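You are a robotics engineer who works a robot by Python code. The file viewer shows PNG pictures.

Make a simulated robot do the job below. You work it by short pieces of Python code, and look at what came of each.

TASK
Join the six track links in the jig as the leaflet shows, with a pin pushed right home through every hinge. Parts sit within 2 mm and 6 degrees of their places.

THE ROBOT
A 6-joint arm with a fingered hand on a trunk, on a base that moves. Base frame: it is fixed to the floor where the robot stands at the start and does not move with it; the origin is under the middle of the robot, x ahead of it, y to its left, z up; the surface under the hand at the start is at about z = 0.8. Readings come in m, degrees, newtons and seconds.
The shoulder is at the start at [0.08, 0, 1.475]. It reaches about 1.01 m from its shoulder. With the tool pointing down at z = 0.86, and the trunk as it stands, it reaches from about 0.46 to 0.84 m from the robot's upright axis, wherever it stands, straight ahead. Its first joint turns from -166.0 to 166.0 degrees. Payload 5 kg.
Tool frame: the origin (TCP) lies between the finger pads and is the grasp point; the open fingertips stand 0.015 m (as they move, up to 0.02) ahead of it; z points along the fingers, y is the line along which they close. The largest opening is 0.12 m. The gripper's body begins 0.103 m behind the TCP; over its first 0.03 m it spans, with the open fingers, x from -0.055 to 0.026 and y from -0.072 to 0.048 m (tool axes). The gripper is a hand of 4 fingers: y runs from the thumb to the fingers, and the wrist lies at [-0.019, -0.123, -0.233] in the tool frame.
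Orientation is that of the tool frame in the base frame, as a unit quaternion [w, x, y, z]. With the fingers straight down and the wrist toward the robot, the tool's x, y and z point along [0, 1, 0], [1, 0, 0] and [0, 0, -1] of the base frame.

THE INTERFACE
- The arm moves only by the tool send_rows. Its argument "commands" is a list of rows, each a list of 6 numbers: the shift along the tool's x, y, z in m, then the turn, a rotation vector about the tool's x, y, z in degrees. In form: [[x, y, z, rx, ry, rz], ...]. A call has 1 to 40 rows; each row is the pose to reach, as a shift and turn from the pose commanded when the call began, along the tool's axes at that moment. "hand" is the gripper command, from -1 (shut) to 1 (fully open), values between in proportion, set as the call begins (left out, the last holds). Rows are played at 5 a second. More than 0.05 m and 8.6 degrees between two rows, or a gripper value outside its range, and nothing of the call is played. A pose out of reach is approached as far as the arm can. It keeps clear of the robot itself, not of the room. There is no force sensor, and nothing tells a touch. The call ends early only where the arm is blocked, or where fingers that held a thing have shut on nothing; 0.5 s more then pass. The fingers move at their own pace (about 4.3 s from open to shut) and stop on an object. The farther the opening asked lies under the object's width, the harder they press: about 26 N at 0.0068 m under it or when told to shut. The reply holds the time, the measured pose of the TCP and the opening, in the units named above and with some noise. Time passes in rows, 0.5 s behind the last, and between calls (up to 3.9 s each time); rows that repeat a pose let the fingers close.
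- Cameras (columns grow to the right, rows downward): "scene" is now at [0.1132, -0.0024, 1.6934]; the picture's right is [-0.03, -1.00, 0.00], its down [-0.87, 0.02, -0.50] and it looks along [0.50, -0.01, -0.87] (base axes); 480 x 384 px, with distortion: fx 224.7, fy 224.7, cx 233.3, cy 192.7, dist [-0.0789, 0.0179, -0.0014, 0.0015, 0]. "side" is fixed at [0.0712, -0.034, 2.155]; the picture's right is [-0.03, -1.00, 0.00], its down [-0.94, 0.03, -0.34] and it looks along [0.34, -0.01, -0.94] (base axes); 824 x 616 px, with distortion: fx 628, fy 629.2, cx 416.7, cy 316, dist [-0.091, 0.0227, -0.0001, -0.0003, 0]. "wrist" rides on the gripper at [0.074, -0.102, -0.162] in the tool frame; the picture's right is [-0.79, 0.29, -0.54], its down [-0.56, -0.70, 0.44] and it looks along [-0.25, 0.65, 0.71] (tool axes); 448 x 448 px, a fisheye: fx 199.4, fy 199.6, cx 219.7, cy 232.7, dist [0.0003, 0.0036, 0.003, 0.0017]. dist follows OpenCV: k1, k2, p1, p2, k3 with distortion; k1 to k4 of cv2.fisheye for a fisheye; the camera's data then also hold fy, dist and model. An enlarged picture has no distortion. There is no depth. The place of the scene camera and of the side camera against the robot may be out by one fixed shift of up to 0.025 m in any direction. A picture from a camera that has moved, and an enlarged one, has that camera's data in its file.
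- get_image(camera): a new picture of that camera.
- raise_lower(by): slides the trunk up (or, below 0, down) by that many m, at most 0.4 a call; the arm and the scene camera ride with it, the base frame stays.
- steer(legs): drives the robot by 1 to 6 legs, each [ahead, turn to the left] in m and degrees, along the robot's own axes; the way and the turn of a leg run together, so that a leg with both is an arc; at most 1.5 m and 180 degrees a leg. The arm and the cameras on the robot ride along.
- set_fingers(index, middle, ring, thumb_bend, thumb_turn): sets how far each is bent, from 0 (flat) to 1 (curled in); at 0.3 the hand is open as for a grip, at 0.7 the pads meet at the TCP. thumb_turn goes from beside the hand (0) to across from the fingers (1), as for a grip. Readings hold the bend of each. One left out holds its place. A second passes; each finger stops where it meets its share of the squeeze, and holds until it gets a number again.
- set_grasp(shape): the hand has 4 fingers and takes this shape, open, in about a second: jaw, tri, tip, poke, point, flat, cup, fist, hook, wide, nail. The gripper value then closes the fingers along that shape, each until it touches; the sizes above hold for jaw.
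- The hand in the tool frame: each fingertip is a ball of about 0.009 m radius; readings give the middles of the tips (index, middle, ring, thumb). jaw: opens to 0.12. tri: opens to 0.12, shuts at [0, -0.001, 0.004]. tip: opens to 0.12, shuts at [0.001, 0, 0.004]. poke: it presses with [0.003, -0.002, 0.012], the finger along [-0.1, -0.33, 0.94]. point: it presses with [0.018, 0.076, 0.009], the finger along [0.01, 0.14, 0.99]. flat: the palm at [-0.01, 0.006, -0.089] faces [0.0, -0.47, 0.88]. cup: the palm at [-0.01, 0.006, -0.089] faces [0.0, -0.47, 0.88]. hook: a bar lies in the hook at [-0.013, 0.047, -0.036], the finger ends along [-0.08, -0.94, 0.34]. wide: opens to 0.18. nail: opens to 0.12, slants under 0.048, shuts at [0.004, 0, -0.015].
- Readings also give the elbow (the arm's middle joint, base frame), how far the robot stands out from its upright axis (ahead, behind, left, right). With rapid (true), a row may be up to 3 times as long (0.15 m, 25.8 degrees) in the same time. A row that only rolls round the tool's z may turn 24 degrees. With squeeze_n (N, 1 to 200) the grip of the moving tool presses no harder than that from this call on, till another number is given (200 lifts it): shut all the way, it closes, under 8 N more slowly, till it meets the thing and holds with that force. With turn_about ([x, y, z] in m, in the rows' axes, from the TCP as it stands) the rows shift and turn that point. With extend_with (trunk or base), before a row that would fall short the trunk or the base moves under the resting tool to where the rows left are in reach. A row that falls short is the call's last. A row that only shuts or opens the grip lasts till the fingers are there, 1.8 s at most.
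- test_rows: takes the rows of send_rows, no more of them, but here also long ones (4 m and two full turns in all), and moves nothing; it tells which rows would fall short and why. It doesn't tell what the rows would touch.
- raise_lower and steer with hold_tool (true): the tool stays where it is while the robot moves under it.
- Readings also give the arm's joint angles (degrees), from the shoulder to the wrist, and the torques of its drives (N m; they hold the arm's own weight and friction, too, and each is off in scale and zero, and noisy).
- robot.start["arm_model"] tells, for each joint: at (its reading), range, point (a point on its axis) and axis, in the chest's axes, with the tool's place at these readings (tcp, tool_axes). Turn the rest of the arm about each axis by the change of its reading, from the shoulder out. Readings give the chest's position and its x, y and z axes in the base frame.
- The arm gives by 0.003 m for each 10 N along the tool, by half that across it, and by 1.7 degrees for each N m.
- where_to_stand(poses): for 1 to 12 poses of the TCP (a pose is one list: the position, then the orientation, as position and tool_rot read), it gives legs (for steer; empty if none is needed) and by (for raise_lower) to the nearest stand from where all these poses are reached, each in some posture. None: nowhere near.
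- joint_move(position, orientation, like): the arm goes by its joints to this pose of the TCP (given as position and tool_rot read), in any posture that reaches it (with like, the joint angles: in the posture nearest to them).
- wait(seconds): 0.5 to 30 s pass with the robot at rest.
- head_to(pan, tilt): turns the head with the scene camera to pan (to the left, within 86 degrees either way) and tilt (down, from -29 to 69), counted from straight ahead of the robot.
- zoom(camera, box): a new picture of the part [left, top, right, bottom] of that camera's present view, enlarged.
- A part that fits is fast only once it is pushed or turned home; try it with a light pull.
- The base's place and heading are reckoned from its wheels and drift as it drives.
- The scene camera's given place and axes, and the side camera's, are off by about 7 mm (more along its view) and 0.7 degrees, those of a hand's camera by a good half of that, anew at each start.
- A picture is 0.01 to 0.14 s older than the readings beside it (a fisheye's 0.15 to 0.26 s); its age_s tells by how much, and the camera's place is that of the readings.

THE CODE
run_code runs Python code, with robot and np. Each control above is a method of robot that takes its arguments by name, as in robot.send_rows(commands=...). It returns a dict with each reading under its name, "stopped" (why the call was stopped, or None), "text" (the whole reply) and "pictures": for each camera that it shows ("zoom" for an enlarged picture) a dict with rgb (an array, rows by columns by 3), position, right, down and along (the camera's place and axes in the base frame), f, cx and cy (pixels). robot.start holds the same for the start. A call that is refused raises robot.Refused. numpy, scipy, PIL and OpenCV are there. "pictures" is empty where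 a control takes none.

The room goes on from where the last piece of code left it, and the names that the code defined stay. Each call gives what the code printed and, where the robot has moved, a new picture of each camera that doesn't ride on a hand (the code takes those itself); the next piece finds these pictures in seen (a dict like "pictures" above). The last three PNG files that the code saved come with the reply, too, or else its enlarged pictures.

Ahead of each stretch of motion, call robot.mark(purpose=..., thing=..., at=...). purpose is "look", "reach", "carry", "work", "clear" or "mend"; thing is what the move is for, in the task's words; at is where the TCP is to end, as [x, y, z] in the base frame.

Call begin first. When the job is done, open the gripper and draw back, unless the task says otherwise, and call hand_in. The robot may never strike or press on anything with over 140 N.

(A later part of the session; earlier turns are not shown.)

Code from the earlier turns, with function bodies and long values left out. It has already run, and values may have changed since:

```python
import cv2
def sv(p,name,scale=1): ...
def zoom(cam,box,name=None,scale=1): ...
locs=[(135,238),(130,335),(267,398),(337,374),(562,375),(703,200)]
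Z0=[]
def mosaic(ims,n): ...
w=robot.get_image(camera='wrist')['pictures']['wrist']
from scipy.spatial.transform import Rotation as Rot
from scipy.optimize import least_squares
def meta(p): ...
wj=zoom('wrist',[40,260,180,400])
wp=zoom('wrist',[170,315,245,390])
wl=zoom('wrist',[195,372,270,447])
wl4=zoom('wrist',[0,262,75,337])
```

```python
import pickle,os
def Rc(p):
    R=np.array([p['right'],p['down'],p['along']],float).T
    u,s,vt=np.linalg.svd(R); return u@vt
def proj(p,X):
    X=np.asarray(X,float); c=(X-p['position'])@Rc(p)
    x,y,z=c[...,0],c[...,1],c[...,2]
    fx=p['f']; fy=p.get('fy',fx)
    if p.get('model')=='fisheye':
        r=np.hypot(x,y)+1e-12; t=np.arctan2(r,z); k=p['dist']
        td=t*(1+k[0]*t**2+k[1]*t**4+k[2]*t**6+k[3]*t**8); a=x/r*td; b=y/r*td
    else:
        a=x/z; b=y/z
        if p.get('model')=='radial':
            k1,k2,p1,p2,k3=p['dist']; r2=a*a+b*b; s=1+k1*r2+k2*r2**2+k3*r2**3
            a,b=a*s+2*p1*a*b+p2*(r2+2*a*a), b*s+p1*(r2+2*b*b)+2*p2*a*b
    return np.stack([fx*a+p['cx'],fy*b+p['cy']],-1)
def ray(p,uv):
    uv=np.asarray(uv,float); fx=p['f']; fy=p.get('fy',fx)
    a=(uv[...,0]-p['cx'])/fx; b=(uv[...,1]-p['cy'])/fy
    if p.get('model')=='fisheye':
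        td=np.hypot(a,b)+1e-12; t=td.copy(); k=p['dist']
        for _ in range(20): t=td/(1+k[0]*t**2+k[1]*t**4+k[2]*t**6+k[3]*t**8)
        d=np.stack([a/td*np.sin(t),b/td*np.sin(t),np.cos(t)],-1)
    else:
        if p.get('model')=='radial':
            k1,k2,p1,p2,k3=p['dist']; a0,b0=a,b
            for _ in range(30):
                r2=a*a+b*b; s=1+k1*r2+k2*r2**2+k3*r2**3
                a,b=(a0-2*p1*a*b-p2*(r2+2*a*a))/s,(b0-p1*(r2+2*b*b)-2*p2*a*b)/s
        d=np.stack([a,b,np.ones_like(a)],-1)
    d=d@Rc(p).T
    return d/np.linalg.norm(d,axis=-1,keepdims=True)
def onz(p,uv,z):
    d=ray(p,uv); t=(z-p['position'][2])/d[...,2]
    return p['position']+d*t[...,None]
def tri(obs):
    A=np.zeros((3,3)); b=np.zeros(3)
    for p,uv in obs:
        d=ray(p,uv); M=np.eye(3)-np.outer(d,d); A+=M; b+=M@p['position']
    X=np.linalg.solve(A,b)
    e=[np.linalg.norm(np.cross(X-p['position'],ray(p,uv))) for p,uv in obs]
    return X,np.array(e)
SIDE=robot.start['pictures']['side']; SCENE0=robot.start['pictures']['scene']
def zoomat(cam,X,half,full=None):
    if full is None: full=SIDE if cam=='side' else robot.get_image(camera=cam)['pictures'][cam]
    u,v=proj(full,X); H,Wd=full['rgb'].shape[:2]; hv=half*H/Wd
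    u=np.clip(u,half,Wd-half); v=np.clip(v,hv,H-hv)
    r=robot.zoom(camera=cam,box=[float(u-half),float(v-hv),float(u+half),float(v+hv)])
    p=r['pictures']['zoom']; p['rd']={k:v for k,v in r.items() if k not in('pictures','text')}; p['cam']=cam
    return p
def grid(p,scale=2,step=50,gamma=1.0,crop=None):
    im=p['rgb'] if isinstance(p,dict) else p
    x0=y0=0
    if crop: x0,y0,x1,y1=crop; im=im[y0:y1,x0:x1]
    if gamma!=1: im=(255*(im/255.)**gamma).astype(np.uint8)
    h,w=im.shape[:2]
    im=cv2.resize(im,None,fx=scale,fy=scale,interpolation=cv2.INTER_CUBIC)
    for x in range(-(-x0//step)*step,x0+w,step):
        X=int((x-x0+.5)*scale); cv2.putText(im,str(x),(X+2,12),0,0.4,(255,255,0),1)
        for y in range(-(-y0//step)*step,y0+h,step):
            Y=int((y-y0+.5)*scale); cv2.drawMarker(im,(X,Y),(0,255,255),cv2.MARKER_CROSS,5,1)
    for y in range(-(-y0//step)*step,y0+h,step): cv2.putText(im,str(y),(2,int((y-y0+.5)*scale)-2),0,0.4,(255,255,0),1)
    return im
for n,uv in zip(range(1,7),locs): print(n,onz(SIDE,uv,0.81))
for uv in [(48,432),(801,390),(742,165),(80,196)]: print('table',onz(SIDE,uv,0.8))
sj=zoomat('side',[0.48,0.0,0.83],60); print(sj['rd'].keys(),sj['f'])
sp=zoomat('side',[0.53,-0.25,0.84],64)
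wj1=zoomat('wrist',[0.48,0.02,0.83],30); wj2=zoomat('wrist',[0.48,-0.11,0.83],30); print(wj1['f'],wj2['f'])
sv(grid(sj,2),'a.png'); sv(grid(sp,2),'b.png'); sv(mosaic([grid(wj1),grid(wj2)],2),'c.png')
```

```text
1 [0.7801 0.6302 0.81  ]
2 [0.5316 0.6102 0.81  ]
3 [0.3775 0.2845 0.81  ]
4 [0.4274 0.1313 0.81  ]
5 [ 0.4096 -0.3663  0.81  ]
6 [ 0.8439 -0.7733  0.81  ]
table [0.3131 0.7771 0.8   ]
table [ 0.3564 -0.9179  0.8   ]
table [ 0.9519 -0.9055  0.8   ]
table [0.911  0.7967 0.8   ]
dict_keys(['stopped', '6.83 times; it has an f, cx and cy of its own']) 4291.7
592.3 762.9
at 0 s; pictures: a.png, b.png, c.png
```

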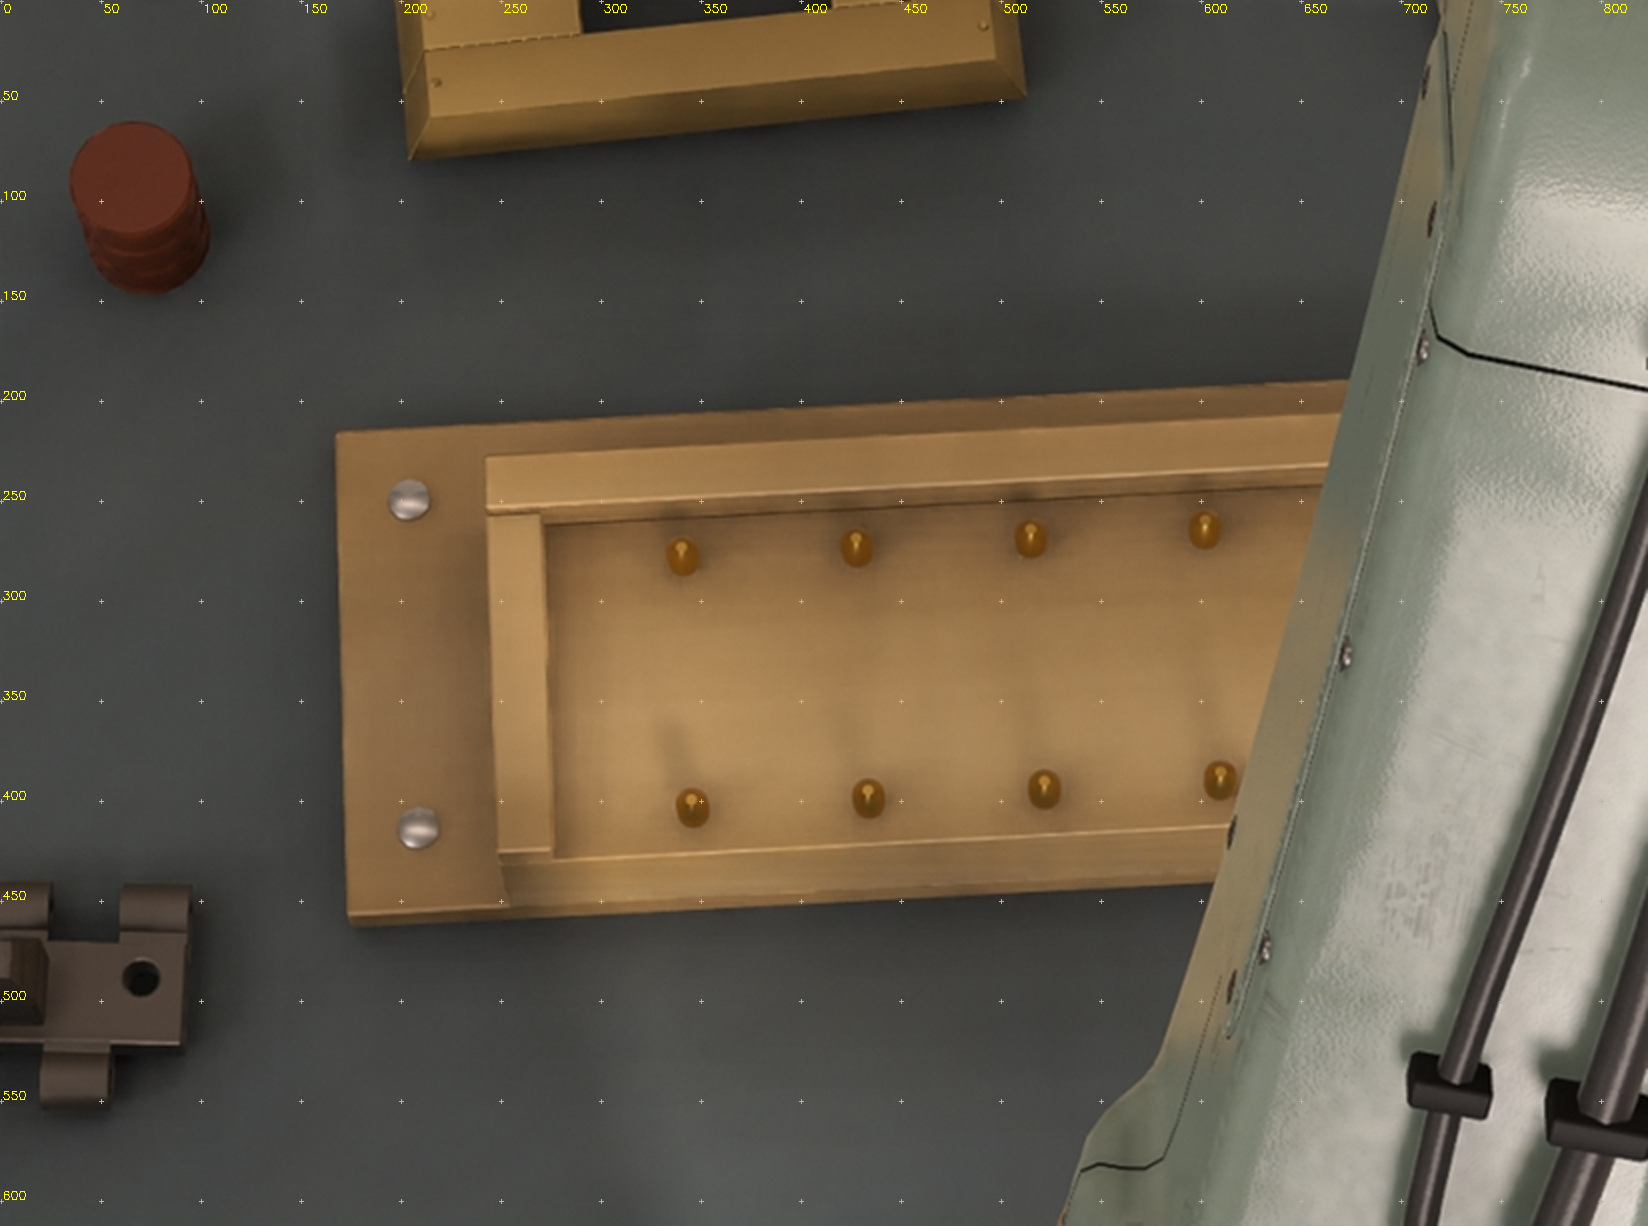

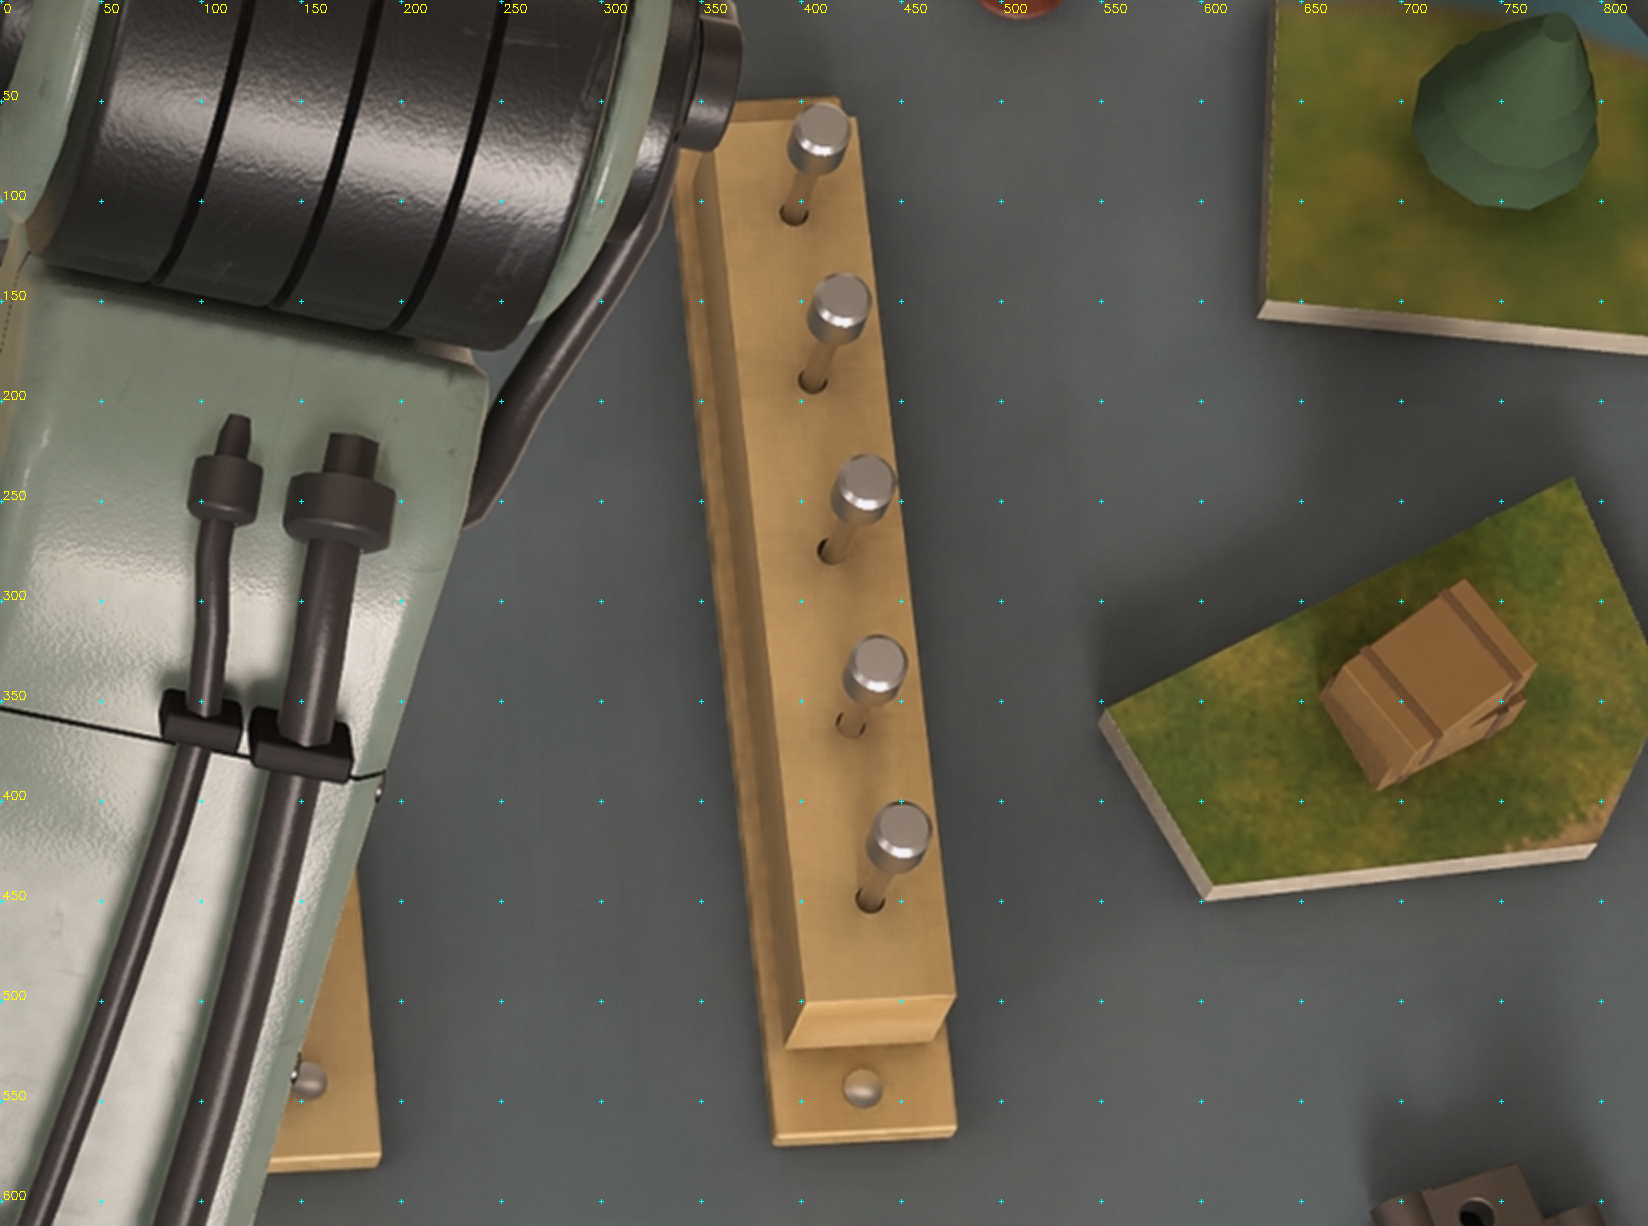

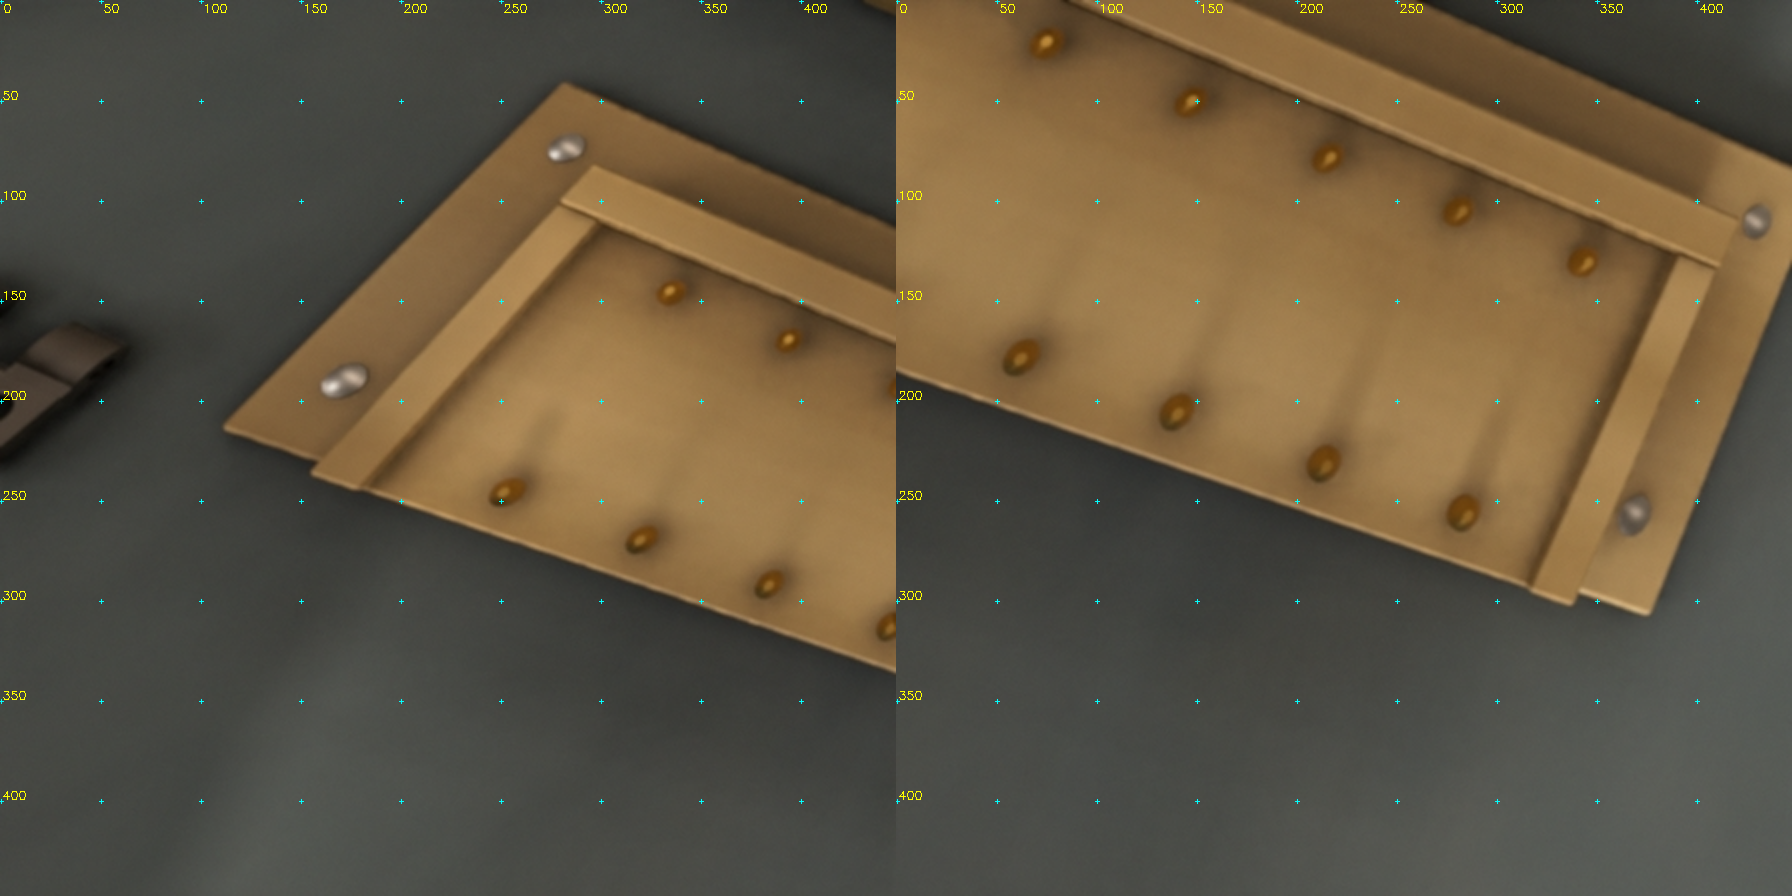

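```python
def D(u,v,s=2): return np.array([(u+.5)/s-.5,(v+.5)/s-.5])
P0={
'A':[(sj,D(408,499)),(wj1,D(566,148))],'B':[(sj,D(418,828)),(wj1,D(344,381))],
'bFL':[(sj,D(335,432)),(wj1,D(564,82))],'bNL':[(sj,D(347,913)),(wj1,D(223,428))],
'wFL':[(sj,D(486,457)),(wj1,D(594,166))],'wNL':[(sj,D(498,851)),(wj1,D(311,472))],
'f1':[(sj,D(681,548)),(wj1,D(670,291))],'f2':[(sj,D(856,538)),(wj1,D(788,339))],
'f3':[(sj,D(1030,528)),(wj2,D(1192-896,102))],'f4':[(sj,D(1205,519)),(wj2,D(1330-896,158))],
'n1':[(sj,D(691,800)),(wj1,D(503,492))],'n2':[(sj,D(868,791)),(wj1,D(640,540))],'n3':[(sj,D(1044,782)),(wj1,D(768,585))],'n4':[(sj,D(1220,773)),(wj2,D(1178-896,414))],
'C':[(sp,D(307,1081)),(wj2,D(738,513))],'bNR':[(sp,D(381,1154)),(wj2,D(754,614))],
'hs':[(sp,D(862,1087)),(wp,D(344,756))],'hbNL':[(sp,D(773,1136)),(wp,D(268,774))],'hbNR':[(sp,D(957,1127)),(wp,D(388,820))],
'htNL':[(sp,D(806,1003)),(wp,D(364,716))],'htNR':[(sp,D(956,995)),(wp,D(461,752))],
'p1':[(sp,D(904,828)),(wp,D(521,654))],'p2':[(sp,D(880,661)),(wp,D(555,484))],'p3':[(sp,D(868,480)),(wp,D(597,322))],
'h1':[(sp,D(870,900)),(wp,D(440,633))],'h2':[(sp,D(851,724)),(wp,D(484,467))],'h3':[(sp,D(832,551)),(wp,D(522,318))],
'L5a':[(Z0[4],np.array([371,231.])),(wl,D(404,259))],'L5b':[(Z0[4],np.array([445,409.])),(wl,D(402,421))],
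'L4a':[(Z0[3],np.array([1133-824,911-613.])),(wj,D(278,196,2.5))],'L4b':[(Z0[3],np.array([1326-824,915-613.])),(wj,D(388,243,2.5))],
}
def corr(p,d):
    q=dict(p); R=Rot.from_rotvec(d[3:6]).as_matrix()@Rc(p)
    q['position']=p['position']+d[:3]; q['right'],q['down'],q['along']=R.T; return q
def res(d):
    r=[]
    for k,(a,b) in P0.items():
        pa=corr(a[0],d); da=ray(pa,a[1]); db=ray(b[0],b[1]); n=np.cross(da,db); n/=np.linalg.norm(n)
        r.append(n@(pa['position']-b[0]['position'])/0.0003)
    X={k:tri([(corr(a[0],d),a[1]),b])[0] for k,(a,b) in P0.items()}
    for grp in (['bFL','bNL','bNR'],['L5a','L5b','L4a','L4b'],['A','B','C']):
        zs=np.array([X[k][2] for k in grp]); r+=list((zs-zs.mean())/0.002)
    r.append((X['L4a'][2]-0.81)/0.004)
    return np.r_[r,d[:3]/0.015,d[3:]/0.012]
s=least_squares(res,np.zeros(6)); dS=s.x; print(dS[:3],np.degrees(dS[3:]),s.cost)
for k,(a,b) in P0.items(): print(k,*tri([(corr(a[0],dS),a[1]),b]),tri([a,b])[0])
sv(grid(Z0[1],4,20,0.6,(240,160,560,440)),'a.png'); sv(grid(Z0[5],4,20,0.6,(250,190,550,430)),'b.png'); sv(grid(Z0[3],4,20,0.6,(250,190,570,430)),'c.png')
```

```text
[ 0.0149  0.0066 -0.007 ] [-0.7146 -0.0445 -0.3299] 16.013302475009205
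A [0.5213 0.0554 0.8112] [0.0001 0.0001] [0.5285 0.0722 0.7426]
B [0.4658 0.0544 0.8103] [0. 0.] [0.4648 0.0684 0.7587]
bFL [0.534  0.0674 0.809 ] [0.0001 0.0001] [0.5432 0.0861 0.7376]
bNL [0.4521 0.0657 0.8094] [0.0003 0.0003] [0.4496 0.0801 0.7611]
wFL [0.5174 0.0409 0.8437] [0.0001 0.0001] [0.5243 0.0562 0.7774]
wNL [0.4529 0.0399 0.8414] [0. 0.] [0.4503 0.0523 0.7951]
f1 [0.5019 0.0102 0.8414] [0. 0.] [0.5059 0.0214 0.7809]
f2 [ 0.5024 -0.0176  0.8423] [0.0001 0.0001] [ 0.5059 -0.0094  0.7857]
f3 [ 0.5028 -0.0455  0.8434] [0. 0.] [ 0.5047 -0.04    0.7958]
f4 [ 0.5035 -0.0733  0.8431] [0.0001 0.0001] [ 0.5035 -0.0694  0.8069]
n1 [0.4601 0.0095 0.8418] [0. 0.] [0.4582 0.0194 0.795 ]
n2 [ 0.4607 -0.0185  0.8416] [0. 0.] [ 0.4586 -0.011   0.7979]
n3 [ 0.4613 -0.0463  0.8416] [0.0001 0.0001] [ 0.4587 -0.0408  0.8031]
n4 [ 0.4618 -0.0743  0.8417] [0.0001 0.0001] [ 0.4586 -0.0702  0.81  ]
C [ 0.471  -0.1706  0.8084] [0.0001 0.0001] [ 0.466  -0.1668  0.7968]
bNR [ 0.4574 -0.1825  0.8089] [0. 0.] [ 0.452  -0.1789  0.798 ]
hs [ 0.4669 -0.2672  0.8079] [0.0001 0.0001] [ 0.4608 -0.2615  0.8061]
hbNL [ 0.4594 -0.2514  0.8051] [0.0001 0.0001] [ 0.4534 -0.2463  0.8015]
hbNR [ 0.4595 -0.2833  0.807 ] [0.0001 0.0001] [ 0.4533 -0.2776  0.8054]
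htNL [ 0.4748 -0.2544  0.8346] [0.0002 0.0002] [ 0.4687 -0.2486  0.8333]
htNR [ 0.4753 -0.2801  0.8352] [0.0002 0.0002] [ 0.469  -0.2738  0.8353]
p1 [ 0.4941 -0.2671  0.8702] [0. 0.] [ 0.4876 -0.2603  0.8719]
p2 [ 0.524  -0.2658  0.8694] [0.0002 0.0002] [ 0.5165 -0.2575  0.8745]
p3 [ 0.5569 -0.2668  0.8687] [0.0002 0.0002] [ 0.5478 -0.2565  0.8783]
h1 [ 0.4928 -0.2669  0.8352] [0.0003 0.0003] [ 0.4862 -0.2601  0.8366]
h2 [ 0.5246 -0.2662  0.8356] [0.0002 0.0002] [ 0.5171 -0.2579  0.8409]
h3 [ 0.5566 -0.2657  0.8353] [0.0001 0.0001] [ 0.5475 -0.2555  0.8452]
L5a [ 0.4399 -0.3713  0.8095] [0.0001 0.0001] [ 0.4337 -0.3648  0.8096]
L5b [ 0.3996 -0.3828  0.81  ] [0. 0.] [ 0.3935 -0.3774  0.8081]
L4a [0.4447 0.1408 0.809 ] [0.0002 0.0002] [0.4412 0.1597 0.7659]
L4b [0.4427 0.0994 0.8085] [0.0002 0.0002] [0.4392 0.1158 0.763 ]
at 0 s; pictures: a.png, b.png, c.png
```

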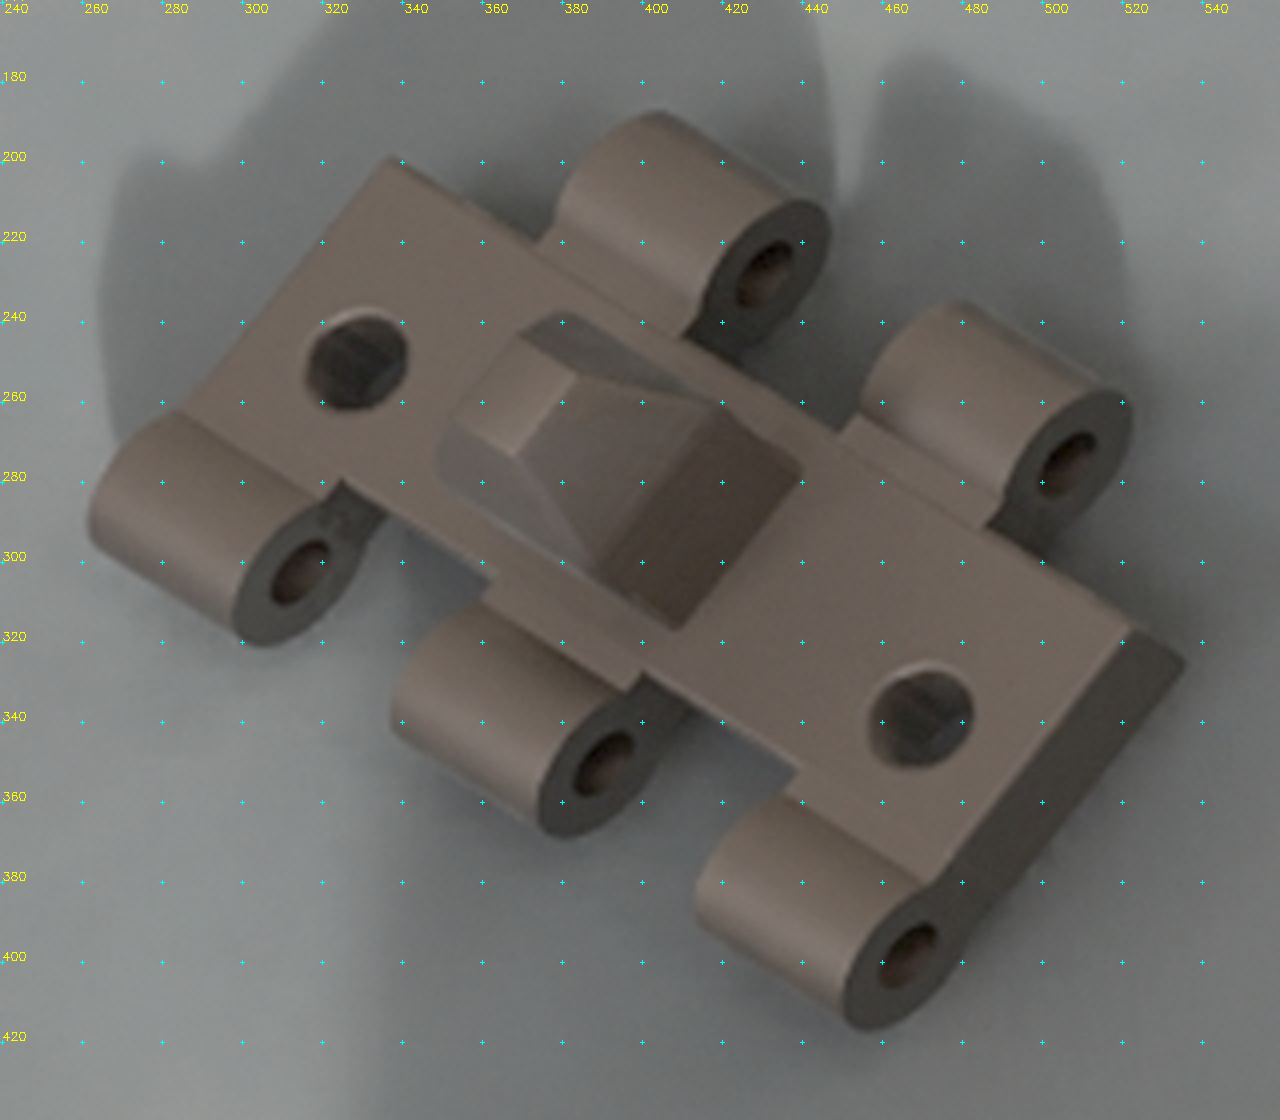

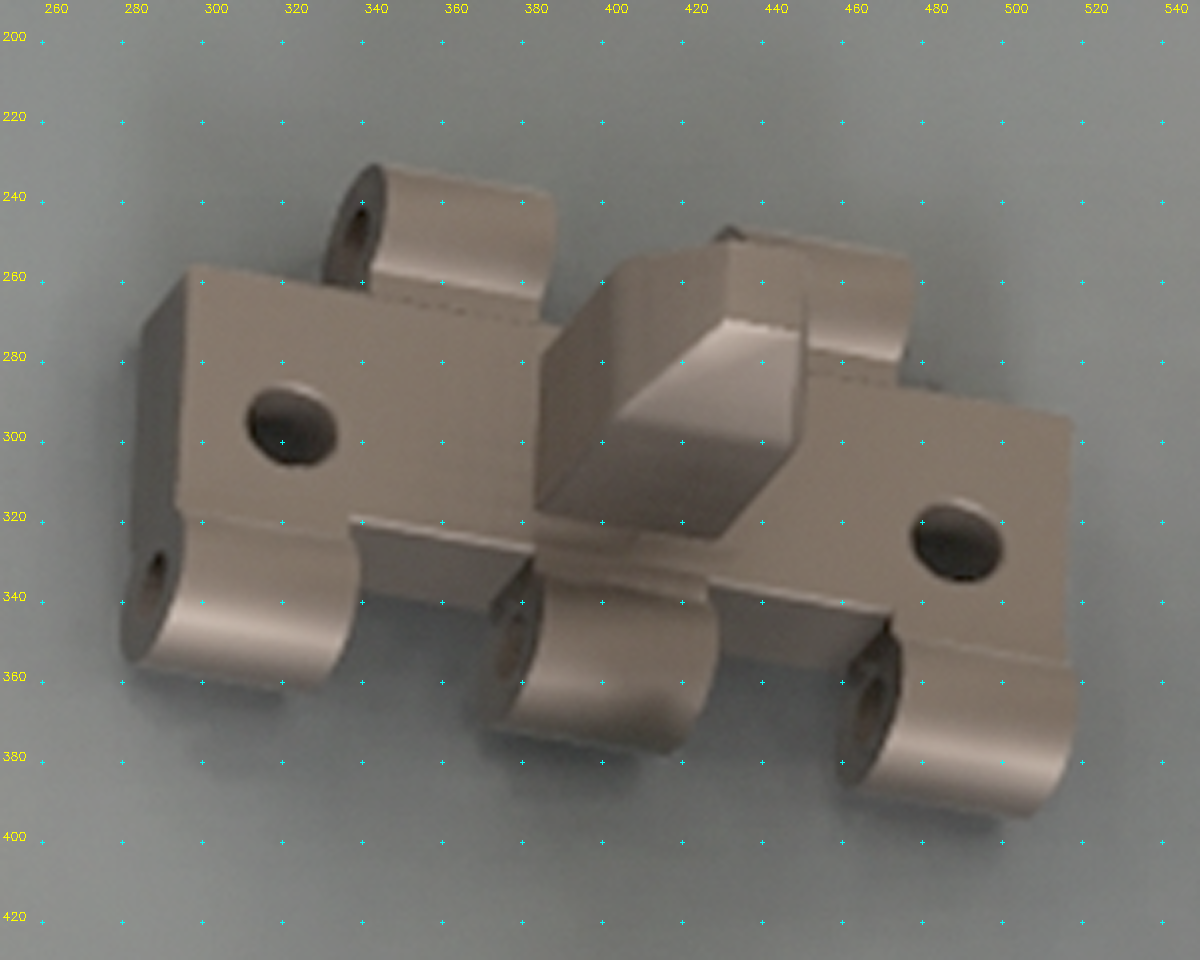

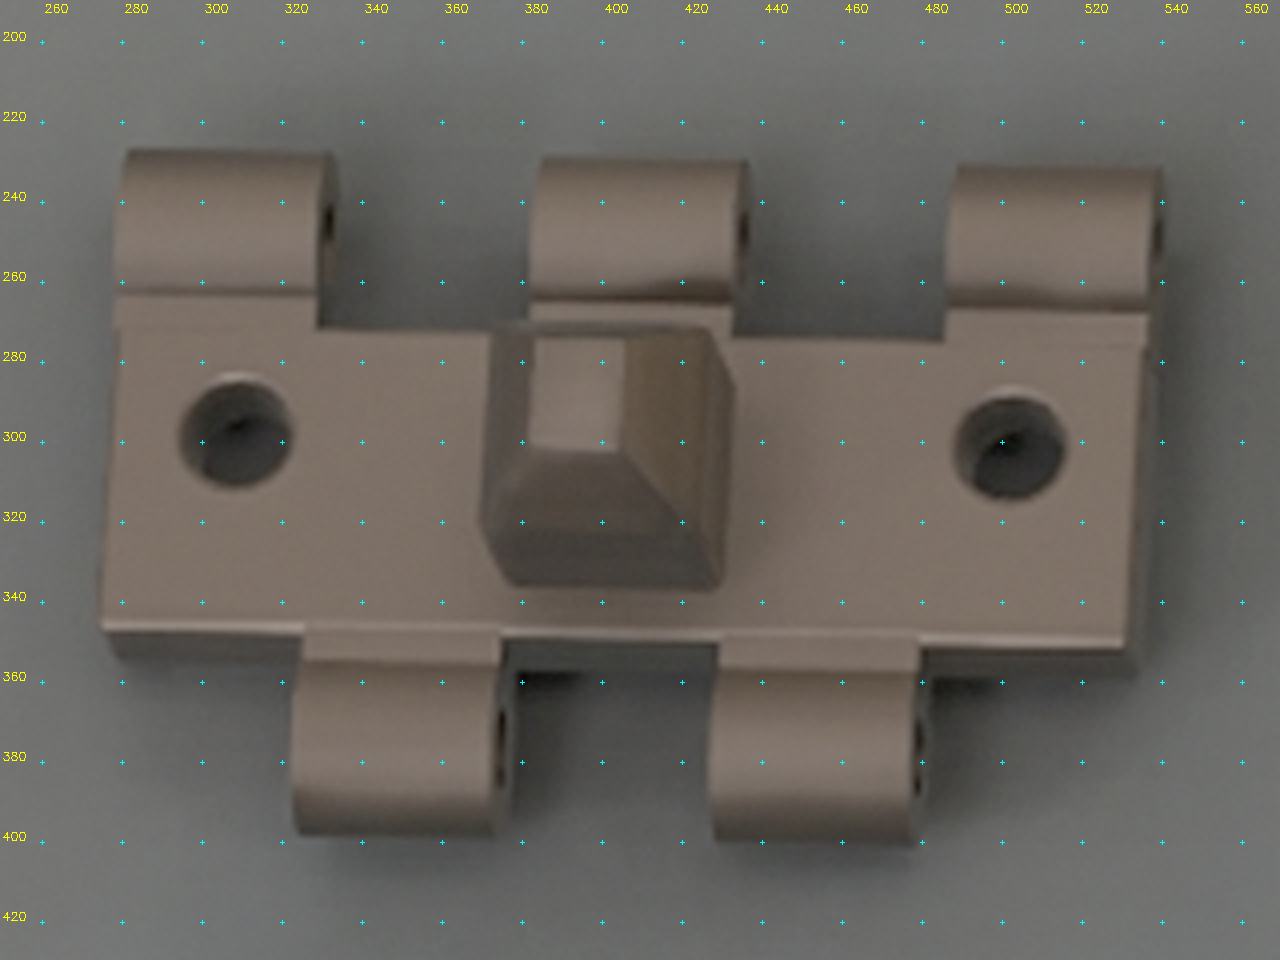

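```python
def Rz(a): return Rot.from_euler('z',a,degrees=True).as_matrix()
def Rx(a): return Rot.from_euler('x',a,degrees=True).as_matrix()
def Ry(a): return Rot.from_euler('y',a,degrees=True).as_matrix()
LO={1:((240,160),[('-ha,hb,zt',357,360),('ha,hb,zt',921,715),('-L,w,zt',388,155),('L,w,zt',1133,623),('L,w,zb',1185,662),
('L,-k,zk',908,956),('k1,-k,zk',604,763),('-k4,-k,zk',301,572),('k3,k,zk',1067,464),('-k2,k,zk',765,274),
('hx,hy,zt',804,470),('hx,-hy,zt',678,630),('sx,sy,zs',719,407),('sx,-sy,zs',595,570),('tx,ty,zh',581,372),('tx,-ty,zh',517,456),('-tx,ty,zh',517,334),('-tx,-ty,zh',453,415)]),
5:((250,190),[('-ha,hb,zt',292,424),('ha,hb,zt',957,540),('-L,w,zt',190,264),('-L,w,zb',142,330),('L,w,zt',1075,418),
('-L,-k,zk',150,587),('-k1,-k,zk',512,648),('k4,-k,zk',872,712),('-k3,k,zk',356,236),
('-hx,-hy,zt',536,512),('hx,-hy,zt',720,540),('-hx,hy,zt',543,352),('-sx,-sy,zs',615,415),('sx,-sy,zs',800,445),('-sx,sy,zs',620,262),('-tx,-ty,zh',726,320),('tx,-ty,zh',803,332),('-tx,ty,zh',728,243)]),
3:((250,190),[('ha,hb,zt',236,431),('-ha,hb,zt',1010,444),('L,w,zt',100,627),('-L,w,zt',1126,643),('-L,w,zb',1138,678),('hx,hy,zt',510,585),('-hx,hy,zt',722,590),('tx,-ty,zh',533,338),('-tx,-ty,zh',624,340),('tx,ty,zh',529,449),('-tx,ty,zh',620,452),
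('k4,-w,zt',317,328),('-k4,-w,zt',945,341),('-k1,-w,zt',732,337),('k3,w,zt',303,630),('k2,w,zt',501,633),('-k2,w,zt',719,636),('-k3,w,zt',920,640)])}
par0=dict(ha=21,hb=-2.5,zt=8,L=28,w=8.3,k=14,zk=5,k1=5.5,k2=5.8,k3=16.7,k4=17,hx=6,hy=7,sx=6,sy=7,zs=20,tx=2.5,ty=3,zh=30)
keys=list(par0)
def res(x):
    par=dict(zip(keys,x)); par['zb']=0; r=[]
    for j,(i,(off,pts)) in enumerate(LO.items()):
        px,py,yaw=x[len(keys)+3*j:len(keys)+3*j+3]; p=corr(Z0[i],dS)
        for e,u,v in pts:
            X=np.array(eval(e,{},par))/1000
            r+=list(proj(p,Rz(yaw)@X+[px,py,0.801])-(D(u,v,4)+off))
    return np.array(r)
s=least_squares(res,np.r_[list(par0.values()),.54,.6,-123,.85,-.78,-100,.44,.12,88],x_scale='jac')
print({k:round(v,2) for k,v in zip(keys,s.x)},s.x[len(keys):],np.sqrt(np.mean(s.fun**2)))
zl=zoom('side',[255,165,335,225]); sv(zl,'a.png',2)
zl=zoom('side',[160,235,240,295]); sv(zl,'b.png',2)
wf=zoom('wrist',[200,180,300,280]); wt=zoom('wrist',[165,290,245,370]); sv(mosaic([wf['rgb'],wt['rgb']],2),'c.png',2)
```

```text
{'ha': np.float64(20.87), 'hb': np.float64(-2.51), 'zt': np.float64(7.68), 'L': np.float64(27.72), 'w': np.float64(8.24), 'k': np.float64(13.96), 'zk': np.float64(4.53), 'k1': np.float64(5.49), 'k2': np.float64(5.86), 'k3': np.float64(16.51), 'k4': np.float64(17.01), 'hx': np.float64(5.7), 'hy': np.float64(5.69), 'sx': np.float64(5.83), 'sy': np.float64(5.61), 'zs': np.float64(19.28), 'tx': np.float64(2.39), 'ty': np.float64(2.92), 'zh': np.float64(27.15)} [   0.5516    0.5942 -122.9532    0.8602   -0.7905 -103.2175    0.4412    0.1201   87.1309] 0.714988454087677
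at 0 s; pictures: a.png, b.png, c.png
```

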